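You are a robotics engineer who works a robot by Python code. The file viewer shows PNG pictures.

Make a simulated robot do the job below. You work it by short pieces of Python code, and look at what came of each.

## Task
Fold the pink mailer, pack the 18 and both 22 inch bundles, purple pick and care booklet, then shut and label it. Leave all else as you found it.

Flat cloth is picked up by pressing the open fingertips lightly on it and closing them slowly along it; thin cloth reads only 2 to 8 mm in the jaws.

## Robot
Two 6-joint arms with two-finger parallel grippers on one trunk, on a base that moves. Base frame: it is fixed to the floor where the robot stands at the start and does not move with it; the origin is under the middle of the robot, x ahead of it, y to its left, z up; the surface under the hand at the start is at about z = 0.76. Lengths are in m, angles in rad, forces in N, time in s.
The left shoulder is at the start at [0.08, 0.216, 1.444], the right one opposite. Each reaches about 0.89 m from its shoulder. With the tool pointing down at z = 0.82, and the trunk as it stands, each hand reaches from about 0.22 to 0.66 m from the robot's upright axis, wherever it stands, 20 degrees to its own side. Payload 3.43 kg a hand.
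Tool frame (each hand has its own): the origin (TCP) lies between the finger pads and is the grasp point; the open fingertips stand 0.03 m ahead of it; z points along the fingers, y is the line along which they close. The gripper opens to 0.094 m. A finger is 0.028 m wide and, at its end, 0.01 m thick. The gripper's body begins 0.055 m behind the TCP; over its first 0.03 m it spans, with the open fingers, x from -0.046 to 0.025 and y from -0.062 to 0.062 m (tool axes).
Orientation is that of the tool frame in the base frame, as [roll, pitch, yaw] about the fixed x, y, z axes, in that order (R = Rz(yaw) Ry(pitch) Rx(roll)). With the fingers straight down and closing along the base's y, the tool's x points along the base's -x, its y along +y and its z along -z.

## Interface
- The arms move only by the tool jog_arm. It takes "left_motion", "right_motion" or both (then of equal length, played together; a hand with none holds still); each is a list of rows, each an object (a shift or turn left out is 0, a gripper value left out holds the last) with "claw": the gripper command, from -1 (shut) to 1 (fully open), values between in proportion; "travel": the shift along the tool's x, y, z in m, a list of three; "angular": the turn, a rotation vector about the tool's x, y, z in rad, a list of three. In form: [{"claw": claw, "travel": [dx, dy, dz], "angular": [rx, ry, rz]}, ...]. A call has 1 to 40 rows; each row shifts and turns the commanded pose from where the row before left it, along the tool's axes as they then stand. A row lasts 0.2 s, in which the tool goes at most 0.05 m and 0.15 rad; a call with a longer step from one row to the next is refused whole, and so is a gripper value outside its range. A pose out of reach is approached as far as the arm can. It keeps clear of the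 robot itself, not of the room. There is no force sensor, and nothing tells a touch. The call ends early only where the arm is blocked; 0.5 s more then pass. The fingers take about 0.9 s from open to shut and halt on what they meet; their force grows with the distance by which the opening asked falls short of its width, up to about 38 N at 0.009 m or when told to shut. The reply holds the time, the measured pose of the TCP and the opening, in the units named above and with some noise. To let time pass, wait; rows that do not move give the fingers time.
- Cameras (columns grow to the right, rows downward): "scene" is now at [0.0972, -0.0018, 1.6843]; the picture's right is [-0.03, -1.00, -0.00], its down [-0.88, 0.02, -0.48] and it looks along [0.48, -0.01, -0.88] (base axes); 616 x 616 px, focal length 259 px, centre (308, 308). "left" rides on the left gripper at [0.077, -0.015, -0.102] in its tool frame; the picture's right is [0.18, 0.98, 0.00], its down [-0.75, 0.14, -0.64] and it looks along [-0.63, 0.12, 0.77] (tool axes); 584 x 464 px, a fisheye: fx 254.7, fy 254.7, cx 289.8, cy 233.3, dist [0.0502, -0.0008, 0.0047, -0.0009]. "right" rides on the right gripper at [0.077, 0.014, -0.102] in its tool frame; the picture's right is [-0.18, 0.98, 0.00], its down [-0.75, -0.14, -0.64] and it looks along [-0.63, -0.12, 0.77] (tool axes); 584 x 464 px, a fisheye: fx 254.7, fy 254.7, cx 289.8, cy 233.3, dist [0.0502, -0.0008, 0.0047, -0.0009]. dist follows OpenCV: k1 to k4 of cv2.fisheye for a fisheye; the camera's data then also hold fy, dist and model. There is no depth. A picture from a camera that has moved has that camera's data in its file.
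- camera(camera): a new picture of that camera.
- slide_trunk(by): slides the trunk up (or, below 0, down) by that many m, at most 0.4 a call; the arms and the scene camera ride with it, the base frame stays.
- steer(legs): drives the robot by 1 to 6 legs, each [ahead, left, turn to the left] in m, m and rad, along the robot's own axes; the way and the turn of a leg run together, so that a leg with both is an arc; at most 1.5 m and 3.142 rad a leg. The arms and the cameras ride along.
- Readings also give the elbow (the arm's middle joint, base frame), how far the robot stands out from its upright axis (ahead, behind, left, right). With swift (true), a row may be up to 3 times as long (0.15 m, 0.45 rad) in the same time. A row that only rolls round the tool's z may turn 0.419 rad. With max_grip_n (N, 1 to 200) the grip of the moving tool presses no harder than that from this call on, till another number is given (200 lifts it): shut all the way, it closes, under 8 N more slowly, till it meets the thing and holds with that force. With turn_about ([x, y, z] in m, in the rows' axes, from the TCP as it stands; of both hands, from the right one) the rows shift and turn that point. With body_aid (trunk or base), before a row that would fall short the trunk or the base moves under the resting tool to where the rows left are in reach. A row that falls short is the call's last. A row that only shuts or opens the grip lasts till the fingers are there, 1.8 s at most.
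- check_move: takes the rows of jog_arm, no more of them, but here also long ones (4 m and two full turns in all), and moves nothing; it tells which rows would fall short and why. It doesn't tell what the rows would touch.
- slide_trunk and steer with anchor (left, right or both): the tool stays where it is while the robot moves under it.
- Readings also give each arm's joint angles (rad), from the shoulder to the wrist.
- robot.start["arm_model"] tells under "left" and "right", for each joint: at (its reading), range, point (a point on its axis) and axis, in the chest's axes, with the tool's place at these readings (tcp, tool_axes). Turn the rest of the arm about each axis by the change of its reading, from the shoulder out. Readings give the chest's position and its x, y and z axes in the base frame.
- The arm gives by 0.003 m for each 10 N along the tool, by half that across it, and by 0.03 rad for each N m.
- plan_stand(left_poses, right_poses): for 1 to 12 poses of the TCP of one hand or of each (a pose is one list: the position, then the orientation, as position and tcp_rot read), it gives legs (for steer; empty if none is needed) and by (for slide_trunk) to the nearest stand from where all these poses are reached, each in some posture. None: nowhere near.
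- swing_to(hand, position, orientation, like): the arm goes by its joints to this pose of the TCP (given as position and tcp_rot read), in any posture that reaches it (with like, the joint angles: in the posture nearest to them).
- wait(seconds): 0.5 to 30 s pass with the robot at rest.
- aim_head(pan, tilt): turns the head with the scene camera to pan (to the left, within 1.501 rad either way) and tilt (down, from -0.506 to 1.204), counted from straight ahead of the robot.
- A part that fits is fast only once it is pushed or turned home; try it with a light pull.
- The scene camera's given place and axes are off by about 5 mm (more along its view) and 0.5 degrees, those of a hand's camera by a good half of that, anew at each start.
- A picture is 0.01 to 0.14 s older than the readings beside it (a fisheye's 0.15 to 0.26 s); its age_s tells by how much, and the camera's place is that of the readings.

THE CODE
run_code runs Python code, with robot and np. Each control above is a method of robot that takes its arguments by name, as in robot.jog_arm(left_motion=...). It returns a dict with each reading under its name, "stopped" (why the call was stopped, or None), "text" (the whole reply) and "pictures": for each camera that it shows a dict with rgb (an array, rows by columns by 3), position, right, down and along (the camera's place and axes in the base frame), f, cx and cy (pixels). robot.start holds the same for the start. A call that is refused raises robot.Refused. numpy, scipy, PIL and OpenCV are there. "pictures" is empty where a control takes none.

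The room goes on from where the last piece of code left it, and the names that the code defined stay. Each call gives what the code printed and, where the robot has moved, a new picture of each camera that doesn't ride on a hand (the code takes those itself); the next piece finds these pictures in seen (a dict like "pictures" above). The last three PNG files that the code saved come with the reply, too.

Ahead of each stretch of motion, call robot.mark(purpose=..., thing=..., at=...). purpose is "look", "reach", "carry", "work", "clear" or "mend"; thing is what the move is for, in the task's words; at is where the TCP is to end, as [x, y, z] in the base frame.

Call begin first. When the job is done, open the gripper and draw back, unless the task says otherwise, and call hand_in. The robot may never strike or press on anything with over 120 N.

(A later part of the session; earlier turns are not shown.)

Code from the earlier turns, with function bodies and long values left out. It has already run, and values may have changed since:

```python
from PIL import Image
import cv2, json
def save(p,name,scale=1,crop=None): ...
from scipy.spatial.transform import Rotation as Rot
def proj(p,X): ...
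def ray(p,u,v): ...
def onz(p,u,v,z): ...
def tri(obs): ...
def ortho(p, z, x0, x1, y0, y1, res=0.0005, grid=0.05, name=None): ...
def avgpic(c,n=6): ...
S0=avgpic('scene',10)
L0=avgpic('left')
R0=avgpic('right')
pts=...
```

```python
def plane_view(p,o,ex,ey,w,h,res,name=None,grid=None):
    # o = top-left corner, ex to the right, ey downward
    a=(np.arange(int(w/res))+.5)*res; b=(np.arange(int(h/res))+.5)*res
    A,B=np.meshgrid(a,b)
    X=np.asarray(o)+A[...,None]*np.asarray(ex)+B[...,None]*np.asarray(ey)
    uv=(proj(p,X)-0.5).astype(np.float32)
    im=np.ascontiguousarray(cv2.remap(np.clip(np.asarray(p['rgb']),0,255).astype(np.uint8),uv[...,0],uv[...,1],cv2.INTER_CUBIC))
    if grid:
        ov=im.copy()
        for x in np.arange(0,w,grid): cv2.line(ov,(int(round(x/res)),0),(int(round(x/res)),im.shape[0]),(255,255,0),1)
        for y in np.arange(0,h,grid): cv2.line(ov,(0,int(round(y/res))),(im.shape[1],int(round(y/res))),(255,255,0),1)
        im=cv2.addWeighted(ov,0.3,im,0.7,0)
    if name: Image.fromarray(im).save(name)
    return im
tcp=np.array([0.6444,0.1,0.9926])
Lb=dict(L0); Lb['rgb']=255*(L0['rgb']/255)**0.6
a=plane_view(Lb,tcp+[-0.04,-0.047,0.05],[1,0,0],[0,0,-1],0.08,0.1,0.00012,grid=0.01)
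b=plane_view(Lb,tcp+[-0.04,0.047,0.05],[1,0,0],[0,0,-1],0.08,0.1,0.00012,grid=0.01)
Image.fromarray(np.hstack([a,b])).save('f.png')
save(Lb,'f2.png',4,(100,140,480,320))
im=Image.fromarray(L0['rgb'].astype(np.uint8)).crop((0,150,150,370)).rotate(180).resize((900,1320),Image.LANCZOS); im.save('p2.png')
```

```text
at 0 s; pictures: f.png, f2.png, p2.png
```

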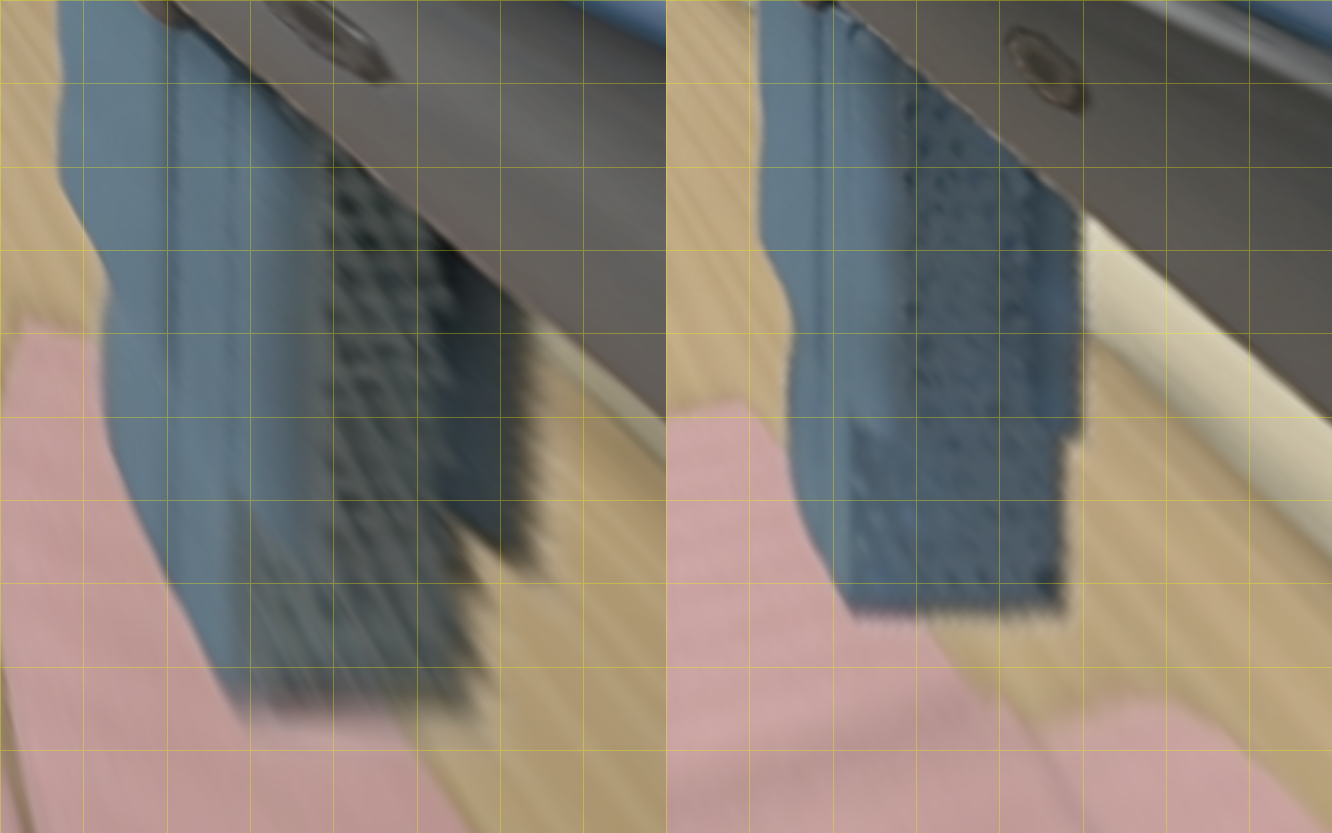

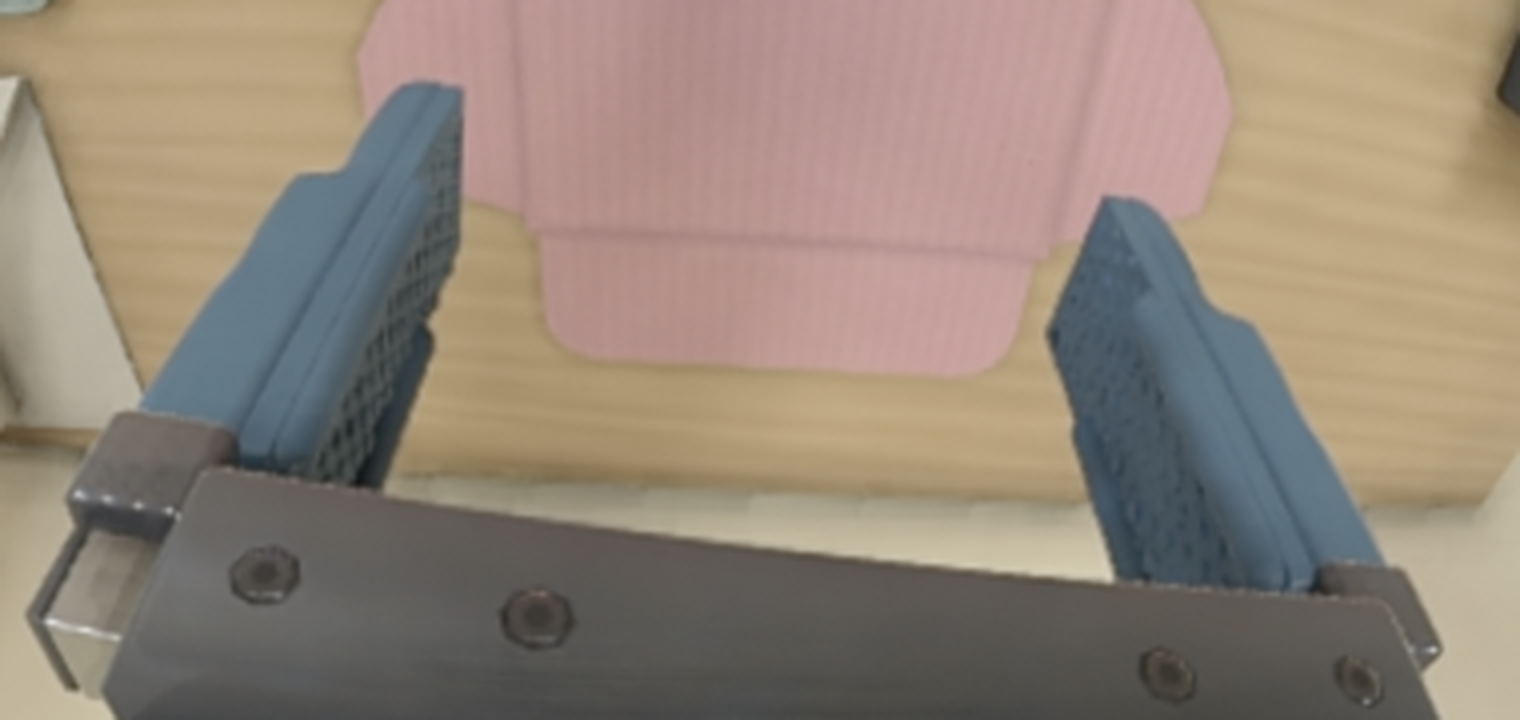

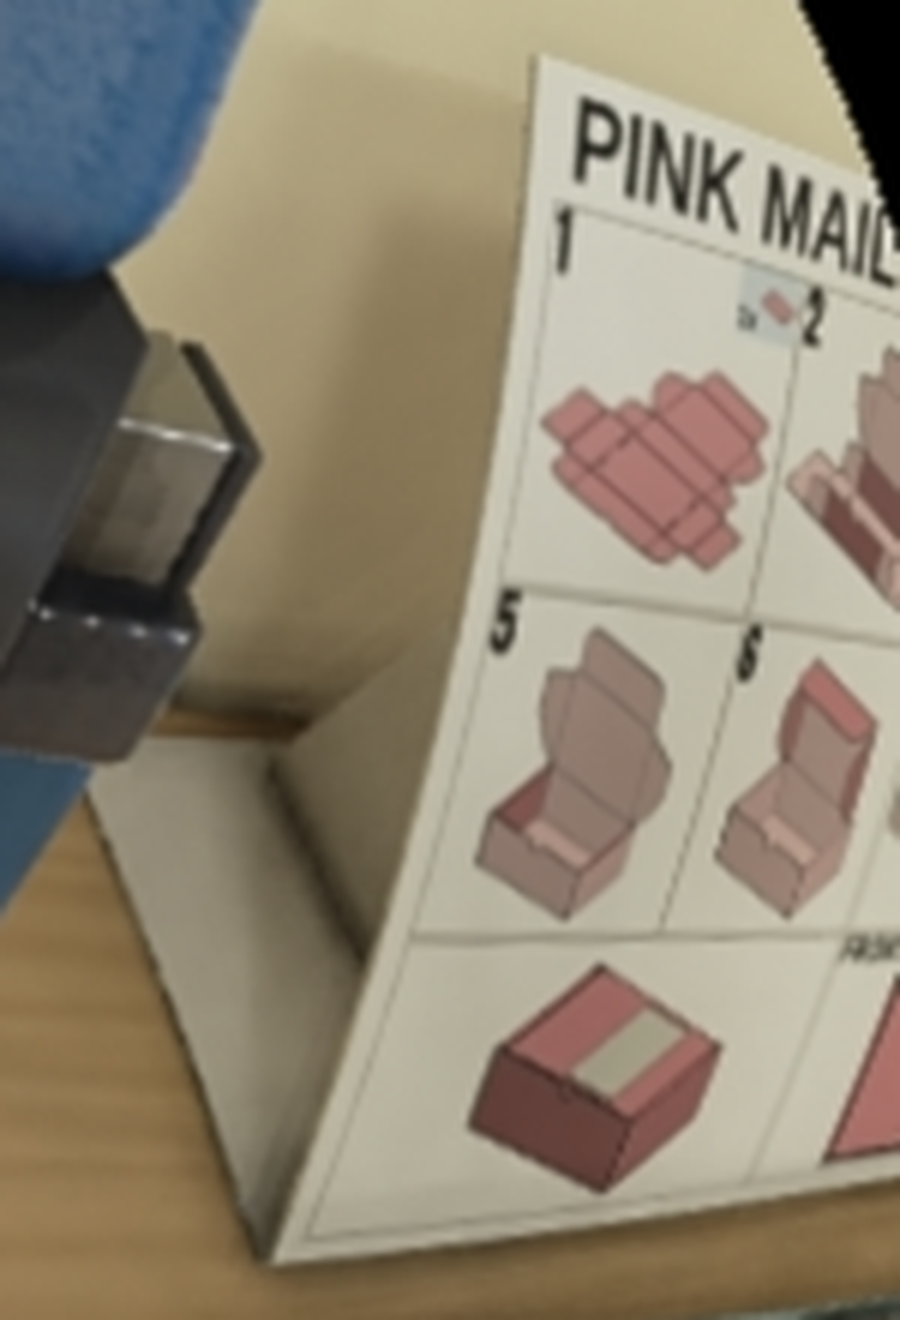

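```python
from scipy.optimize import least_squares
AM=robot.start['arm_model']
def fk(h,q,chest):
    m=AM[h]; Rr=np.eye(3); t=np.zeros(3); pts=[]
    for i in range(7):
        a=np.array(m['axis'][i]); p=np.array(m['point'][i])
        pts.append(Rr@p+t+chest)
        if np.linalg.norm(a)<.5: continue
        Ri=Rot.from_rotvec(a/np.linalg.norm(a)*(q[i]-m['at'][i])).as_matrix()
        t=Rr@(p-Ri@p)+t; Rr=Rr@Ri
    return Rr@np.array(m['tcp'])+t+chest, Rr@np.array(m['tool_axes']).T, pts
def ik(h,p,Rm,chest,q0=None):
    m=AM[h]; idx=[0,1,3,4,5,6]; q0=np.array(m['at'] if q0 is None else q0,float)
    lo=np.array([m['range'][i][0] for i in idx]); hi=np.array([m['range'][i][1] for i in idx])
    def f(x):
        q=np.zeros(7); q[idx]=x; pp,RR,_=fk(h,q,chest)
        return np.r_[pp-p,0.2*Rot.from_matrix(RR@Rm.T).as_rotvec()]
    s=least_squares(f,np.clip(q0[idx],lo+1e-4,hi-1e-4),bounds=(lo,hi)); q=np.zeros(7); q[idx]=s.x
    return q,np.linalg.norm(s.fun)
save(Lb,'f2.png',8,(180,150,240,240)); 
a=Image.open('f2.png'); save(Lb,'f3.png',8,(350,170,410,260)); b=Image.open('f3.png')
Rb=dict(R0); Rb['rgb']=255*(R0['rgb']/255)**0.6
save(Rb,'f4.png',8,(180,170,240,260)); c=Image.open('f4.png'); save(Rb,'f5.png',8,(350,150,410,240)); d=Image.open('f5.png')
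Image.fromarray(np.hstack([np.array(x) for x in (a,b,c,d)])).save('f.png')
ang=np.radians(7.1); U=np.array([np.cos(ang),np.sin(ang),0]); V=np.array([-np.sin(ang),np.cos(ang),0]); W=np.array([0,0,1.])
O=np.array([0.510,0.104,0.76])
plane_view(L0,O+0.35*U+0.28*V,-V,-U,0.56,0.44,0.0004,'b1.png',grid=0.02)
plane_view(S0,O+0.15*U+0.28*V,-V,-U,0.66,0.42,0.0005,'b2.png',grid=0.02)
import os
for f in ['f2.png','f3.png','f4.png','f5.png']: os.remove(f)
```

```text
at 0 s; pictures: f.png, b1.png, b2.png
```

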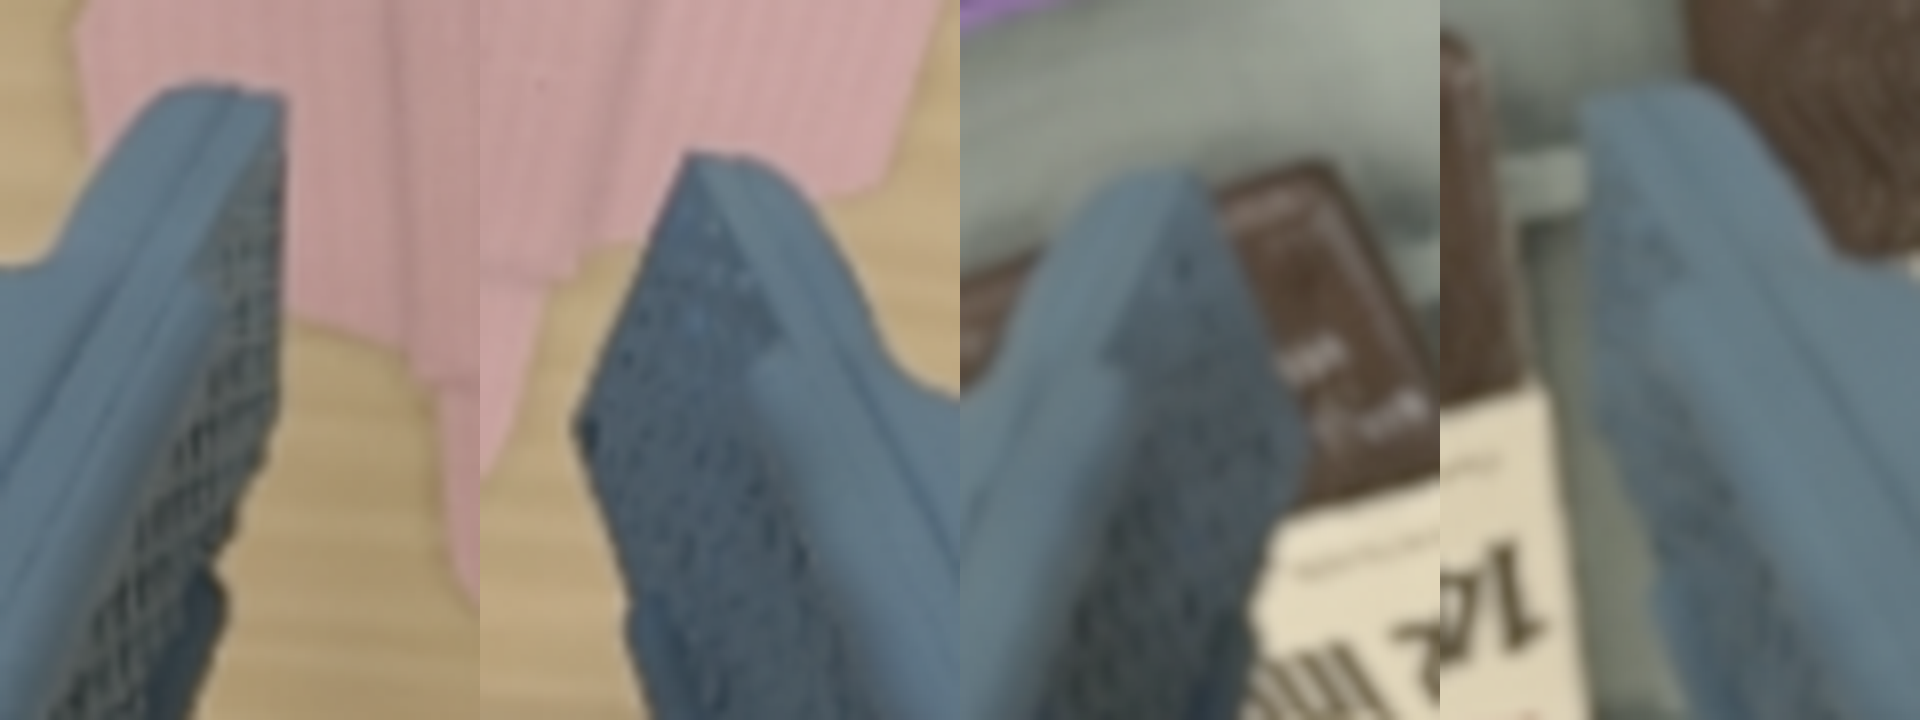

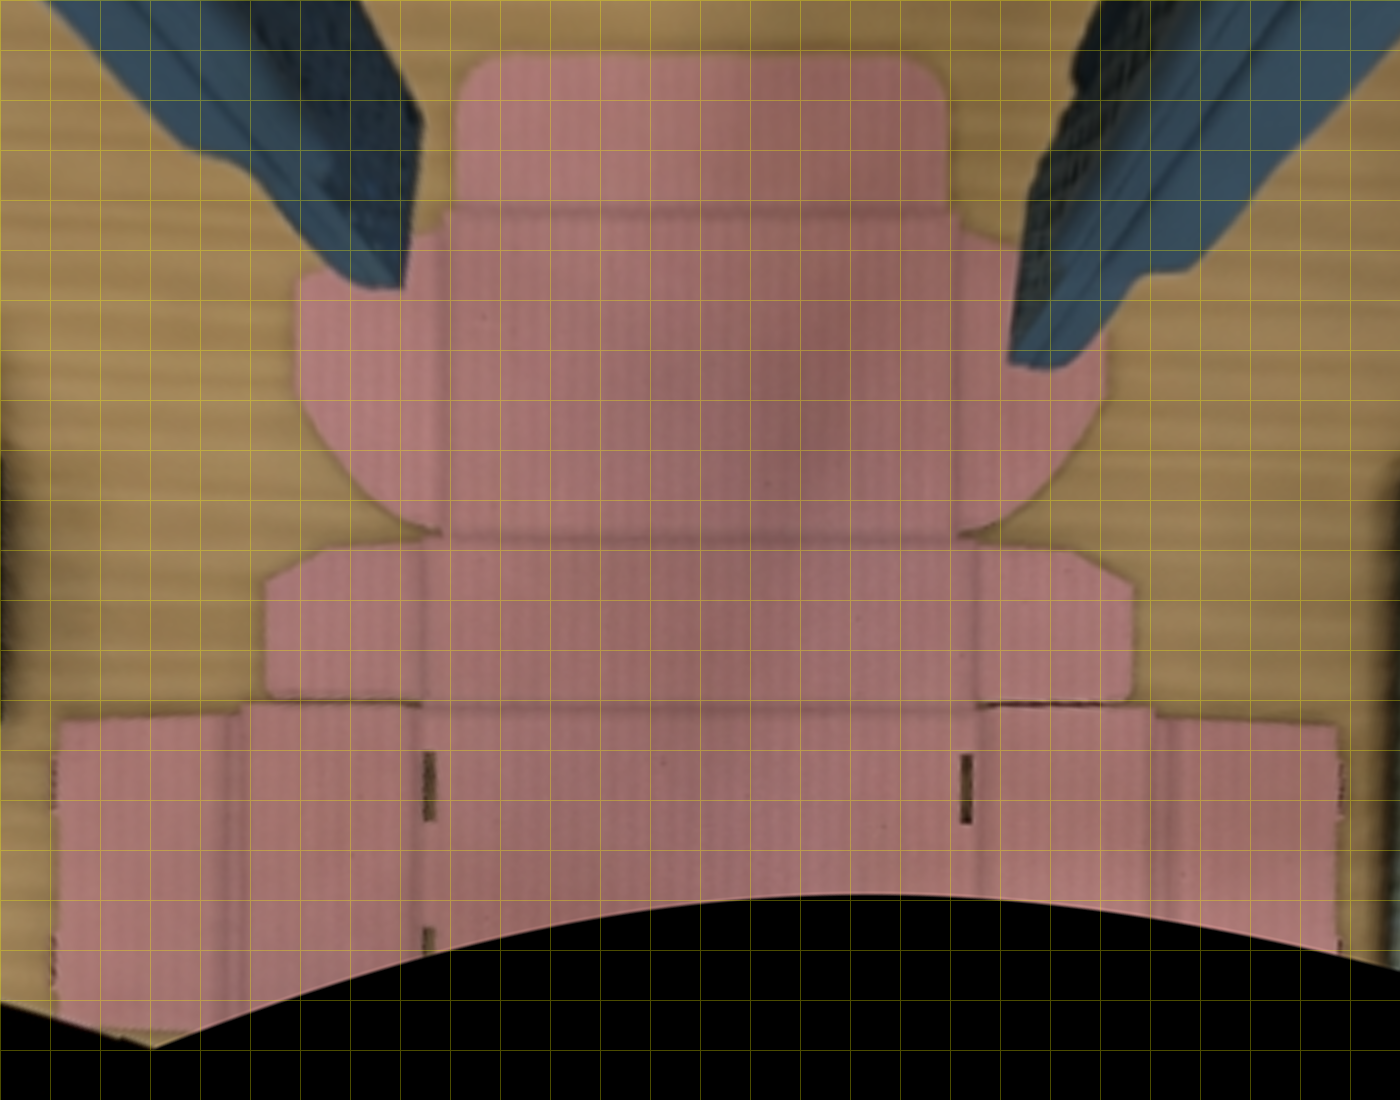

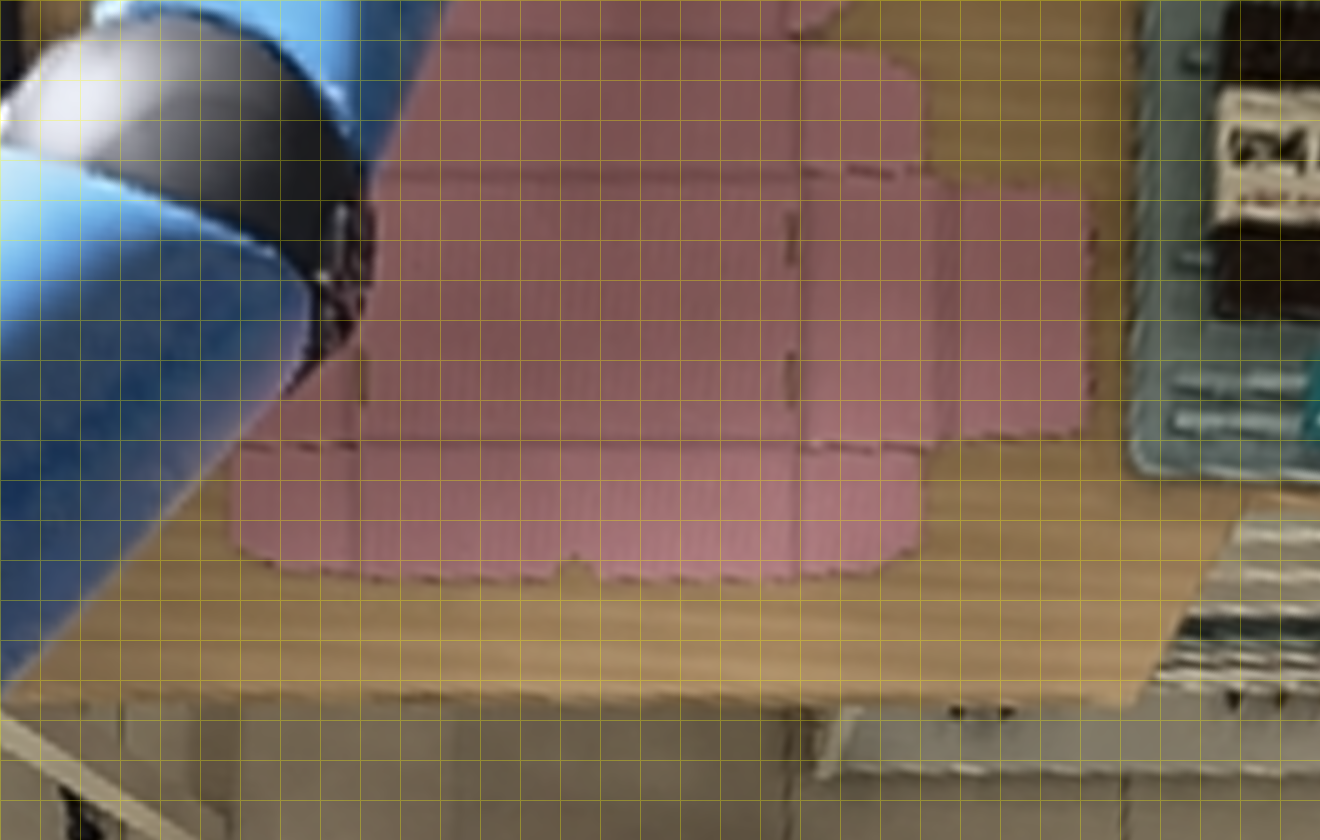

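```python
def Rm_of(rpy): return Rot.from_euler('xyz',rpy).as_matrix()
st=robot.start
def camintool(p,h):
    Rt=Rm_of(st[h+'_tcp_rot']); t=np.array(st[h+'_position'])
    C=np.stack([p['right'],p['down'],p['along']],1)
    return Rt.T@(p['position']-t),Rt.T@C
obs={'left':[(215.9,162.3),(214.8,203.1),(376.3,189.0),(361.6,223.5)],'right':[(209,190.8),(224.4,225),(367.8,162.5),(369.4,203.1)]}
nom={'left':camintool(L0,'left'),'right':camintool(R0,'right')}
print(nom)
def mk(h,d):
    t,C=nom[h]; C2=C@Rot.from_rotvec(d[3:6]).as_matrix()
    return dict(L0,position=t+C@d[:3],right=C2[:,0],down=C2[:,1],along=C2[:,2])
def res(x):
    out=[]
    hw,tz=x[12],x[13]
    T=np.array([[hw,-.047,tz],[-hw,-.047,tz],[hw,.047,tz],[-hw,.047,tz]])
    for i,h in enumerate(['left','right']):
        d=x[6*i:6*i+6]; out+=list(((proj(mk(h,d),T)-obs[h])/np.array([[.5,.5],[.5,1.2],[.5,.5],[.5,.8]])).ravel())
        out+=list(d[:3]/0.002)+list(d[3:]/0.004)
    # stereo consistency on the flat blank
    for k,(a,b) in pts.items():
        pl=fix(L0,x[:6]); pr=fix(R0,x[6:12])
        out+=list((onz(pl,*a,x[14])-onz(pr,*b,x[14]))[:2]/0.002)
    out+=[(hw-.014)/.001,(tz-.03)/.001,(x[14]-0.7605)/0.003]
    return np.array(out)
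def fix(p,d):
    C=np.stack([p['right'],p['down'],p['along']],1); C2=C@Rot.from_rotvec(d[3:6]).as_matrix()
    return dict(p,position=np.asarray(p['position'])+C@d[:3],right=C2[:,0],down=C2[:,1],along=C2[:,2])
s=least_squares(res,np.r_[np.zeros(12),.014,.03,.76],x_scale=0.001); print(np.round(s.x,4)); print(np.round(s.fun,1))
CAL={'left':s.x[:6],'right':s.x[6:12],'scene':np.zeros(6)}
def BR(yaw=0,tu=0,tv=0):
    # tool down; yaw about vertical (deg), tu: hand leans toward +u (deg), tv: hand leans toward +v (deg)
    B=np.stack([U,V,W],1); D=np.diag([-1.,1,-1])
    return B@Rot.from_euler('y',tu,degrees=True).as_matrix()@Rot.from_euler('x',-tv,degrees=True).as_matrix()@Rot.from_euler('z',yaw,degrees=True).as_matrix()@D
def BP(u,v,w): return O+u*U+v*V+w*W
def tcp_of(tip,Rm,off=(0,0,0.03)): return np.asarray(tip)-Rm@np.array(off)
for dz in [0,-0.1,-0.15,-0.2,-0.25]:
    ch=np.array([0.001,0,1.4431+dz]); print('dz',dz)
    for nm,h,tip,Rm in [('pin','right',BP(0,-.05,0),BR()),('pin tilt','right',BP(-.02,-.05,0),BR(tu=-25)),('front','left',BP(-.15,.09,0),BR()),('wing','left',BP(.21,.12,0),BR()),('side','left',BP(0,.22,0),BR()),('side hi','left',BP(0,.1,.15),BR()),('sideR','right',BP(0,-.22,0),BR()),('bundle','right',np.array([.66,-.55,.77]),BR()),('lidtop','left',BP(0.07,0,.27),BR())]:
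        q,e=ik(h,tcp_of(tip,Rm),Rm,ch); print('  ',nm,np.round(q,2),round(e,3),'elbow',np.round(fk(h,q,ch)[2][3],2))
```

```text
{'left': (array([ 0.07850905, -0.01531357, -0.10139094]), array([[ 0.18271739, -0.75448278, -0.63037006],
       [ 0.98310764,  0.13907273,  0.11848109],
       [-0.00168264, -0.64148253,  0.76712992]])), 'right': (array([ 0.07750959,  0.01621469, -0.10229041]), array([[-1.84217567e-01, -7.54084261e-01, -6.30369763e-01],
       [ 9.82809651e-01, -1.41573021e-01, -1.17981211e-01],
       [-2.17534404e-04, -6.41384016e-01,  7.67330213e-01]]))}
[-2.200e-03  5.000e-04  2.700e-03  1.000e-03 -1.800e-03  2.600e-03
 -1.700e-03 -1.100e-03  1.300e-03 -7.000e-04 -3.200e-03  5.500e-03
  1.360e-02  2.890e-02  7.584e-01]
[-0.1  0.   0.5 -0.3  0.1 -0.2 -0.7  0.9 -1.1  0.3  1.4  0.2 -0.4  0.7
  0.4 -0.7 -0.5  0.3  0.6  0.7 -0.9 -0.6 -0.9 -0.6  0.7 -0.2 -0.8  1.4
  0.2 -0.3 -0.6  1.1 -0.   0.2  1.3  0.6 -0.5 -1.4 -0.2  0.1 -0.  -0.2
  0.2 -0.6  0.4  0.5 -0.4 -1.1 -0.7]
dz 0
   pin [-0.56  0.66  0.    0.41  0.   -1.07  0.43] 0.0 elbow [ 0.29 -0.08  1.18]
   pin tilt [-0.68  0.21  0.    1.08 -0.28 -0.93  0.68] 0.0 elbow [ 0.17 -0.15  1.1 ]
   front [-0.15 -0.2   0.    1.61 -0.   -1.42  0.27] 0.0 elbow [0.05 0.22 1.08]
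   wing [ 0.05  0.81  0.    0.22 -0.   -0.84  0.07] 0.067 elbow [0.37 0.23 1.22]
   side [ 0.26  0.21  0.    1.15 -0.   -1.36 -0.14] 0.0 elbow [0.19 0.24 1.1 ]
   side hi [-0.03  0.18  0.    1.67 -0.   -1.85  0.15] 0.0 elbow [0.18 0.21 1.09]
   sideR [-0.22  0.4   0.    0.87  0.   -1.27  0.09] 0.0 elbow [ 0.25 -0.18  1.12]
   bundle [ 0.52  0.84  0.    0.22 -0.   -0.81 -0.65] 0.092 elbow [ 0.34 -0.36  1.23]
   lidtop [-0.2   0.5   0.    1.55 -0.   -2.01  0.33] 0.013 elbow [0.28 0.17 1.14]
dz -0.1
   pin [-0.55  0.46  0.    1.09  0.   -1.56  0.43] 0.0 elbow [ 0.25 -0.11  1.04]
   pin tilt [-0.68  0.14  0.    1.49 -0.24 -1.26  0.58] 0.0 elbow [ 0.15 -0.16  0.99]
   front [-0.15 -0.23  0.    1.96 -0.   -1.73  0.27] 0.0 elbow [0.03 0.22 0.98]
   wing [ 0.05  0.95  0.    0.22 -0.   -1.09  0.07] 0.023 elbow [0.4  0.23 1.16]
   side [ 0.26  0.17  0.    1.53 -0.   -1.7  -0.14] 0.0 elbow [0.17 0.24 0.99]
   side hi [-0.03  0.2   0.    1.91 -0.   -2.01  0.15] 0.027 elbow [0.19 0.21 1.  ]
   sideR [-0.22  0.32  0.    1.32  0.   -1.64  0.09] 0.0 elbow [ 0.23 -0.18  1.01]
   bundle [ 0.52  0.98  0.    0.22 -0.   -1.04 -0.65] 0.05 elbow [ 0.36 -0.38  1.17]
   lidtop [-0.2   0.53  0.    1.74 -0.   -2.01  0.33] 0.067 elbow [0.29 0.17 1.05]
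dz -0.15
   pin [-0.55  0.46  0.    1.26  0.   -1.72  0.43] 0.0 elbow [ 0.24 -0.11  0.98]
   pin tilt [-0.68  0.14  0.    1.64 -0.23 -1.42  0.55] 0.0 elbow [ 0.15 -0.16  0.94]
   front [-0.15 -0.21  0.    2.1  -0.   -1.89  0.27] 0.0 elbow [0.04 0.22 0.93]
   wing [ 0.05  1.02  0.    0.22 -0.   -1.22  0.07] 0.005 elbow [0.41 0.23 1.14]
   side [ 0.26  0.18  0.    1.67 -0.   -1.85 -0.14] 0.0 elbow [0.18 0.24 0.94]
   side hi [-0.03  0.2   0.    2.03 -0.   -2.01  0.15] 0.054 elbow [0.19 0.21 0.95]
   sideR [-0.22  0.32  0.    1.47  0.   -1.79  0.09] 0.0 elbow [ 0.23 -0.18  0.96]
   bundle [ 0.52  1.05  0.    0.22 -0.   -1.16 -0.65] 0.033 elbow [ 0.37 -0.38  1.14]
   lidtop [-0.2   0.56  0.    1.81  0.   -2.01  0.33] 0.092 elbow [0.3  0.17 1.01]
dz -0.2
   pin [-0.55  0.47  0.    1.4   0.   -1.87  0.43] 0.0 elbow [ 0.25 -0.11  0.94]
   pin tilt [-0.68  0.17  0.    1.77 -0.22 -1.56  0.51] 0.0 elbow [ 0.16 -0.15  0.89]
   front [-0.15 -0.2   0.    2.24 -0.   -2.01  0.27] 0.008 elbow [0.05 0.22 0.88]
   wing [ 0.05  0.91  0.    0.6  -0.   -1.51  0.07] 0.0 elbow [0.39 0.23 1.05]
   side [ 0.26  0.21  0.    1.79 -0.   -2.   -0.14] 0.0 elbow [0.19 0.24 0.9 ]
   side hi [-0.03  0.2   0.    2.14 -0.   -2.01  0.15] 0.081 elbow [0.19 0.21 0.9 ]
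   sideR [-0.22  0.35  0.    1.59  0.   -1.94  0.09] 0.0 elbow [ 0.23 -0.18  0.92]
   bundle [ 0.52  1.12  0.    0.22 -0.   -1.27 -0.65] 0.019 elbow [ 0.38 -0.39  1.12]
   lidtop [-0.2   0.6   0.    1.87  0.   -2.01  0.33] 0.115 elbow [0.31 0.17 0.97]
dz -0.25
   pin [-0.55  0.51  0.    1.5   0.   -2.01  0.43] 0.0 elbow [ 0.26 -0.11  0.89]
   pin tilt [-0.68  0.21  0.    1.88 -0.23 -1.71  0.48] 0.0 elbow [ 0.17 -0.14  0.85]
   front [-0.15 -0.23  0.    2.38 -0.   -2.01  0.27] 0.034 elbow [0.04 0.22 0.83]
   wing [ 0.05  0.89  0.    0.81 -0.   -1.69  0.07] 0.0 elbow [0.38 0.23 0.99]
   side [ 0.26  0.2   0.    1.92 -0.   -2.01 -0.14] 0.027 elbow [0.18 0.24 0.85]
   side hi [-0.03  0.22  0.    2.23 -0.   -2.01  0.15] 0.106 elbow [0.2  0.21 0.85]
   sideR [-0.22  0.36  0.    1.7   0.   -2.01  0.09] 0.015 elbow [ 0.24 -0.18  0.87]
   bundle [ 0.52  1.19  0.    0.22 -0.   -1.38 -0.65] 0.008 elbow [ 0.38 -0.39  1.09]
   lidtop [-0.2   0.66  0.    1.9   0.   -2.01  0.33] 0.137 elbow [0.33 0.16 0.93]
at 0 s; pictures: none, as the robot has not moved
```

```python
rs=[robot.camera(camera='left') for i in range(4)]
print(rs[0].keys())
for r in rs: print(np.round(r['pictures']['left']['position'],4), r['pictures']['left']['along'])
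pl=mk('left',CAL['left'])
for px in [(93,425),(492,425),(130,326),(465,345),(108,295),(460,300)]:
    d=ray(pl,*px); o=pl['position']; print(px,np.round(o+d*(0.025-o[0])/d[0],3))
print(robot.check_move(left_motion=[{'travel':[0.29,0.07,0.1]}]))
help(robot.jog_arm)
```

```text
dict_keys(['stopped', 'text', 'taken', 'pictures'])
[0.5659 0.0847 1.094 ] [ 0.6303  0.1184 -0.7672]
[0.5659 0.0847 1.094 ] [ 0.6303  0.1184 -0.7672]
[0.5659 0.0847 1.094 ] [ 0.6303  0.1184 -0.7672]
[0.5659 0.0847 1.094 ] [ 0.6303  0.1184 -0.7672]
(93, 425) [ 0.025 -0.043 -0.098]
(492, 425) [ 0.025  0.041 -0.099]
(130, 326) [ 0.025 -0.043 -0.076]
(465, 345) [ 0.025  0.042 -0.076]
(108, 295) [ 0.025 -0.052 -0.07 ]
(460, 300) [ 0.025  0.049 -0.059]
{'stopped': None, 'text': 'every row is in reach', 'every row is in reach': '', 'pictures': {}}
Help on function call in module __main__:

call(**given)
at 0 s; pictures: scene
```

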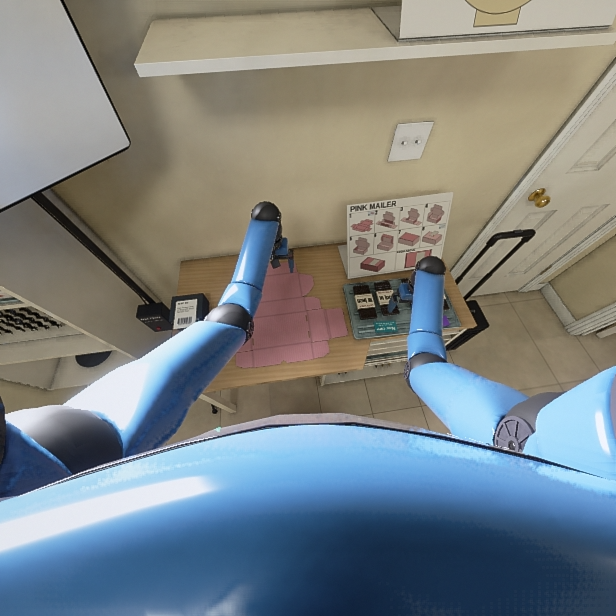

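```python
from scipy.interpolate import PchipInterpolator
D0=np.diag([-1.,1,-1])
cmd={'left':[np.array([0.6435,0.0994,0.993]),D0.copy(),1.0],'right':[np.array([0.538,-0.3539,0.885]),D0.copy(),1.0]}
last=dict(robot.start); LOG=[]
def claw(wd): return float(np.clip(wd/0.047-1,-1,1))
def plan(h,keys,v=0.04,w=0.13,n=None,ease=True,start=None):
    # keys: (pos,R or None,claw or None); smooth path through them
    p0,R0_,c0=start if start is not None else cmd[h]
    Ps=[np.array(p0)];Rs=[R0_];Cs=[c0]
    for k in keys:
        Ps.append(np.array(k[0],float)); Rs.append(k[1] if len(k)>1 and k[1] is not None else Rs[-1]); Cs.append(k[2] if len(k)>2 and k[2] is not None else Cs[-1])
    s=[0]
    for i in range(1,len(Ps)):
        s.append(s[-1]+max(np.linalg.norm(Ps[i]-Ps[i-1])/v,Rot.from_matrix(Rs[i-1].T@Rs[i]).magnitude()/w,1e-3))
    Rmid=Rs[len(Rs)//2]
    rv=np.array([Rot.from_matrix(Rmid.T@r).as_rotvec() for r in Rs])
    fp=PchipInterpolator(s,np.array(Ps)); fr=PchipInterpolator(s,rv); 
    ss=np.linspace(0,s[-1],600); pp=fp(ss); rr=Rot.from_rotvec(fr(ss))
    e=np.r_[0,np.cumsum(np.maximum(np.linalg.norm(np.diff(pp,axis=0),axis=1)/v,(rr[:-1].inv()*rr[1:]).magnitude()/w)+1e-9)]
    N=n or int(np.ceil(e[-1]+(1.5 if ease else 0)-1e-3)); N=max(N,1)
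    sp=np.ones(N)
    if ease and N>=4: sp[[0,-1]]=0.4; sp[[1,-2]]=0.85
    t=np.interp(np.cumsum(sp)/sp.sum()*e[-1],e,ss)
    return [(fp(x),Rmid@Rot.from_rotvec(fr(x)).as_matrix(),float(np.interp(x,s,Cs))) for x in t]
def rows_of(h,poses):
    p,Rm,c=cmd[h]; out=[]
    for q,Q,cc in poses:
        out.append({'travel':[float(x) for x in Rm.T@(q-p)],'angular':[float(x) for x in Rot.from_matrix(Rm.T@Q).as_rotvec()],'claw':float(np.clip(cc,-1,1))}); p,Rm=q,Q
    return out
def pad(left,right):
    n=max(len(left or []),len(right or []))
    f=lambda a: None if not a else list(a)+[a[-1]]*(n-len(a))
    return f(left),f(right),n
def hold(h,n,c=None): return [(cmd[h][0].copy(),cmd[h][1].copy(),cmd[h][2] if c is None else c)]*n
def check(left=None,right=None):
    left,right,n=pad(left,right); kw={}
    k=int(np.ceil(n/40))
    for h,a in (('left',left),('right',right)):
        if a: kw[h+'_motion']=rows_of(h,a[::-1][::k][::-1])
    return robot.check_move(**kw)['text']
def toB(p): d=np.asarray(p)-O; return np.array([d@U,d@V,d@W])
def report():
    for h in ('left','right'):
        p=np.array(last[h+'_position']); Rm=Rm_of(last[h+'_tcp_rot'])
        print(h,'tip(box)',np.round(toB(p+0.03*Rm[:,2]),4),'meas-cmd',np.round(toB(p)-toB(cmd[h][0]),4),'rot err',np.round(np.degrees(Rot.from_matrix(Rm@cmd[h][1].T).as_rotvec()),1),'w',last[h+'_width'],'q',np.round(last[h+'_joint angles'],2))
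    print('chest',last['chest position'],'t',last['time_s'])
def run(left=None,right=None,quiet=False,**opt):
    global last
    left,right,n=pad(left,right)
    for i in range(0,n,40):
        kw={}
        for h,a in (('left',left),('right',right)):
            if a: kw[h+'_motion']=rows_of(h,a[i:i+40])
        r=robot.jog_arm(**kw,**opt); last=r; LOG.append(r['text'])
        if r['stopped']:
            print('STOPPED',r['text']); 
            for h,a in (('left',left),('right',right)):
                if a: cmd[h]=[np.array(r[h+'_position']),Rm_of(r[h+'_tcp_rot']),a[min(i+39,n-1)][2]]
            raise RuntimeError('stopped: %s'%r['stopped'])
        for h,a in (('left',left),('right',right)):
            if a: cmd[h]=list(a[min(i+39,n-1)])
    if not quiet: report()
    return r
def pic(c,n=3): return fix(avgpic(c,n),CAL[c])
def K(u,v,w,Rm,c=None,off=(0,0,0.03)): return (tcp_of(BP(u,v,w),Rm,off),Rm,c)
def mark(purpose,thing,poses): robot.mark(purpose=purpose,thing=thing,at=[float(x) for x in poses[-1][0]])
DZ=0.06
Lp=plan('left',[K(0.0,0.13,0.19,BR(),0),K(-0.155,0.09,0.05+DZ,BR(),-1)])
Rp=plan('right',[K(0,-0.25,0.115,BR(),1),K(0.0,-0.06,0.04+DZ,BR(),1)],n=13)
print(len(Lp),len(Rp),check(Lp,Rp))
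mark('reach','pink mailer',Rp)
r=run(Lp,Rp); print(r['text']); print(r['pictures'].keys())
```

```text
12 13 every row is in reach
left tip(box) [-0.1546  0.0892  0.1093] meas-cmd [ 0.0004 -0.0009 -0.0007] rot err [ 0.1  0.  -0.1] w 0.0001 q [-0.16 -0.24  0.    2.   -0.   -1.75  0.28]
right tip(box) [ 0.0003 -0.0601  0.0996] meas-cmd [ 0.0003 -0.0002 -0.0004] rot err [0.1 0.  0. ] w 0.094 q [-0.54  0.45  0.    1.11  0.   -1.57  0.41]
chest [0.0021, 0.0003, 1.4431] t 3.1
time_s: 3.1
left_position: [0.3456, 0.1733, 0.8993]
left_tcp_rot: [3.139, 0.0, -3.019]
left_width: 0.0001
left_joint angles: [-0.159, -0.241, 0.0, 1.995, -0.002, -1.754, 0.281]
left_elbow: [0.0301, 0.2264, 1.0813]
right_position: [0.5177, 0.0443, 0.8896]
right_tcp_rot: [3.139, 0.0, -3.017]
right_width: 0.094
right_joint angles: [-0.538, 0.452, 0.0, 1.114, 0.0, -1.566, 0.414]
right_elbow: [0.2462, -0.1194, 1.1335]
left joints allow a turn about the tool's z of: [3.142, -2.618]
right joints allow a turn about the tool's z of: [2.443, -3.316]
trunk travel left (down, up): [-0.775, 0.065]
robot x, y, heading: [0.0009, -0.0016, 0.001]
stands out: [0.57, 0.332, 0.305, 0.311]
chest position: [0.0021, 0.0003, 1.4431]
chest axes: [[1.0, 0.0, -0.0003], [0.0, 1.0, 0.0], [0.0003, 0.0, 1.0]]
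head pan, tilt: [-0.026, 1.072]
dict_keys([])
at 3 s; pictures: scene
```

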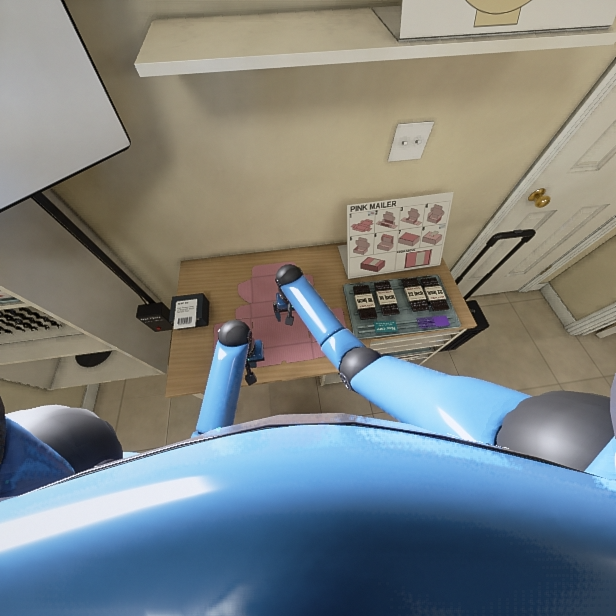

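```python
S1=pic('scene',8); L1=pic('left'); R1=pic('right')
def trunk(by):
    global last
    z0=last['chest position'][2]; r=robot.slide_trunk(by=by); last=r
    dz=r['chest position'][2]-z0
    for h in cmd: cmd[h][0]=cmd[h][0]+[0,0,dz]
    print('trunk dz',dz,r['stopped']); report()
robot.mark(purpose='reach',thing='pink mailer',at=[float(x) for x in cmd['right'][0]-[0,0,DZ]])
trunk(-DZ)
S2=pic('scene',8); L2=pic('left'); R2=pic('right')
save(S2,'s.png',7,(335,185,485,350)); save(L2,'l.png',2); save(R2,'r.png',2)
```

```text
trunk dz -0.05940000000000012 None
left tip(box) [-0.1551  0.0903  0.0495] meas-cmd [-0.0001  0.0003 -0.0011] rot err [ 0.1  0.  -0.1] w 0.0001 q [-0.16 -0.24  0.    2.   -0.   -1.75  0.28]
right tip(box) [ 0.0003 -0.059   0.0413] meas-cmd [0.0003 0.0009 0.0007] rot err [0.1 0.  0. ] w 0.094 q [-0.54  0.45  0.    1.12  0.   -1.57  0.41]
chest [0.0004, 0.0011, 1.3837] t 4.4
at 4 s; pictures: scene, s.png, l.png, r.png
```

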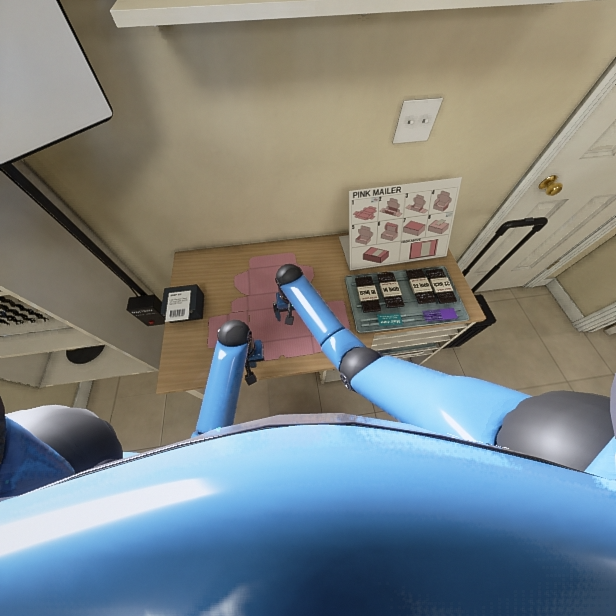

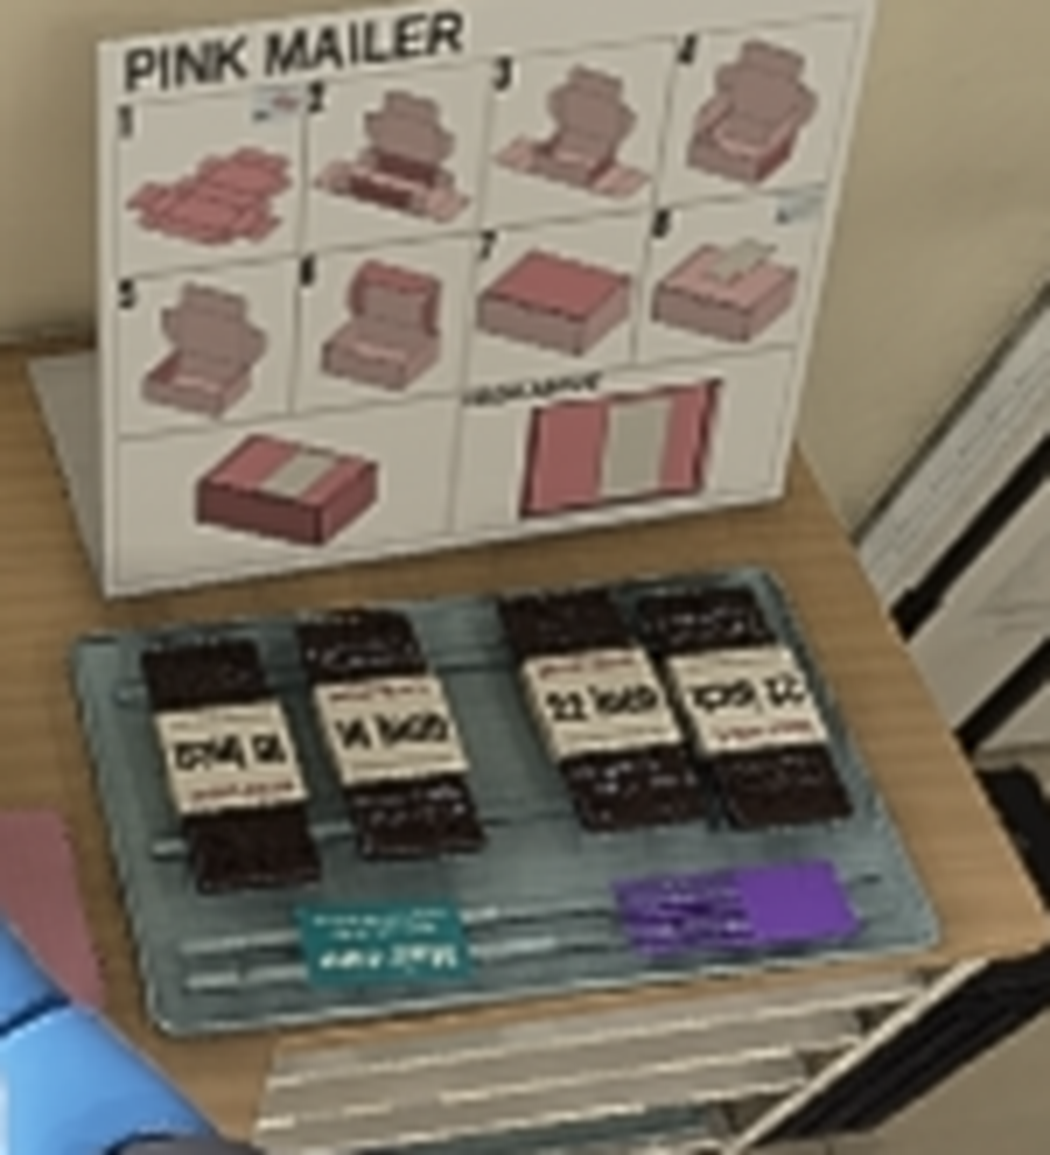

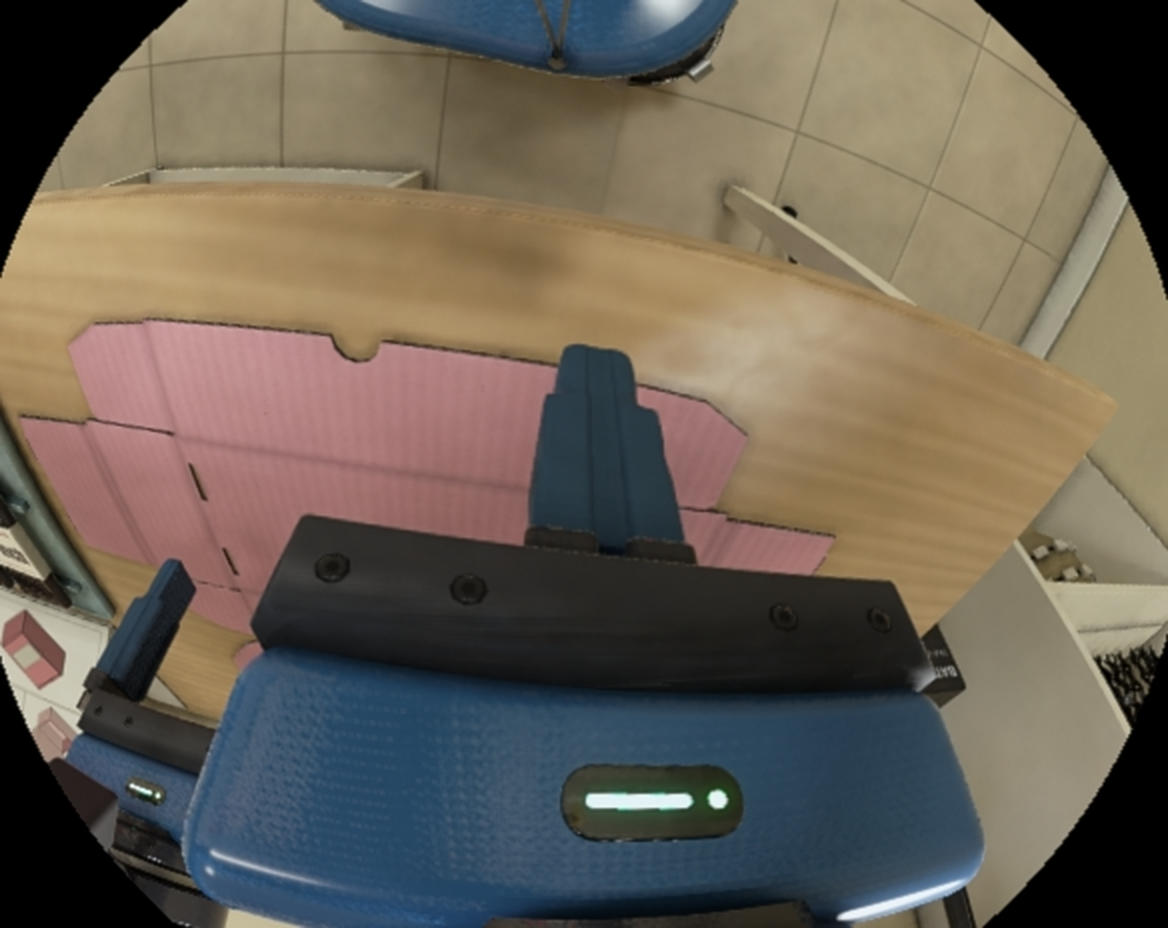

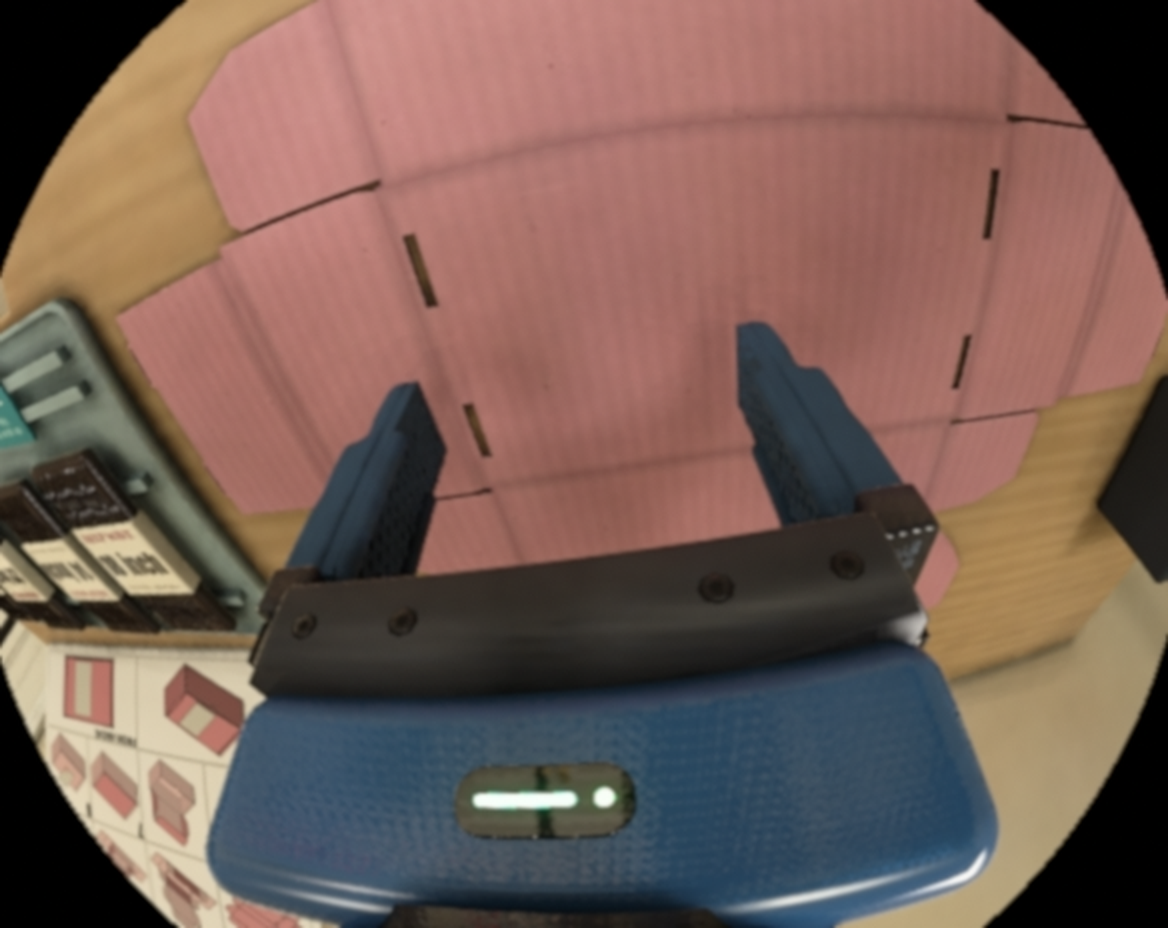

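```python
plane_view(L2,O+0.08*U+0.28*V,-V,-U,0.56,0.30,0.0004,'b1.png',grid=0.02)
plane_view(R2,O+0.14*U+0.28*V,-V,-U,0.56,0.30,0.0004,'b2.png',grid=0.02)
plane_view(R1,O+0.14*U+0.28*V,-V,-U,0.56,0.30,0.0004,'b3.png',grid=0.02)
print(onz(L2,280,38,0.2),onz(L2,280,38,0.0))
```

```text
[0.24573546 0.11629459 0.2       ] [0.23842561 0.1072785  0.        ]
at 4 s; pictures: b1.png, b2.png, b3.png
```

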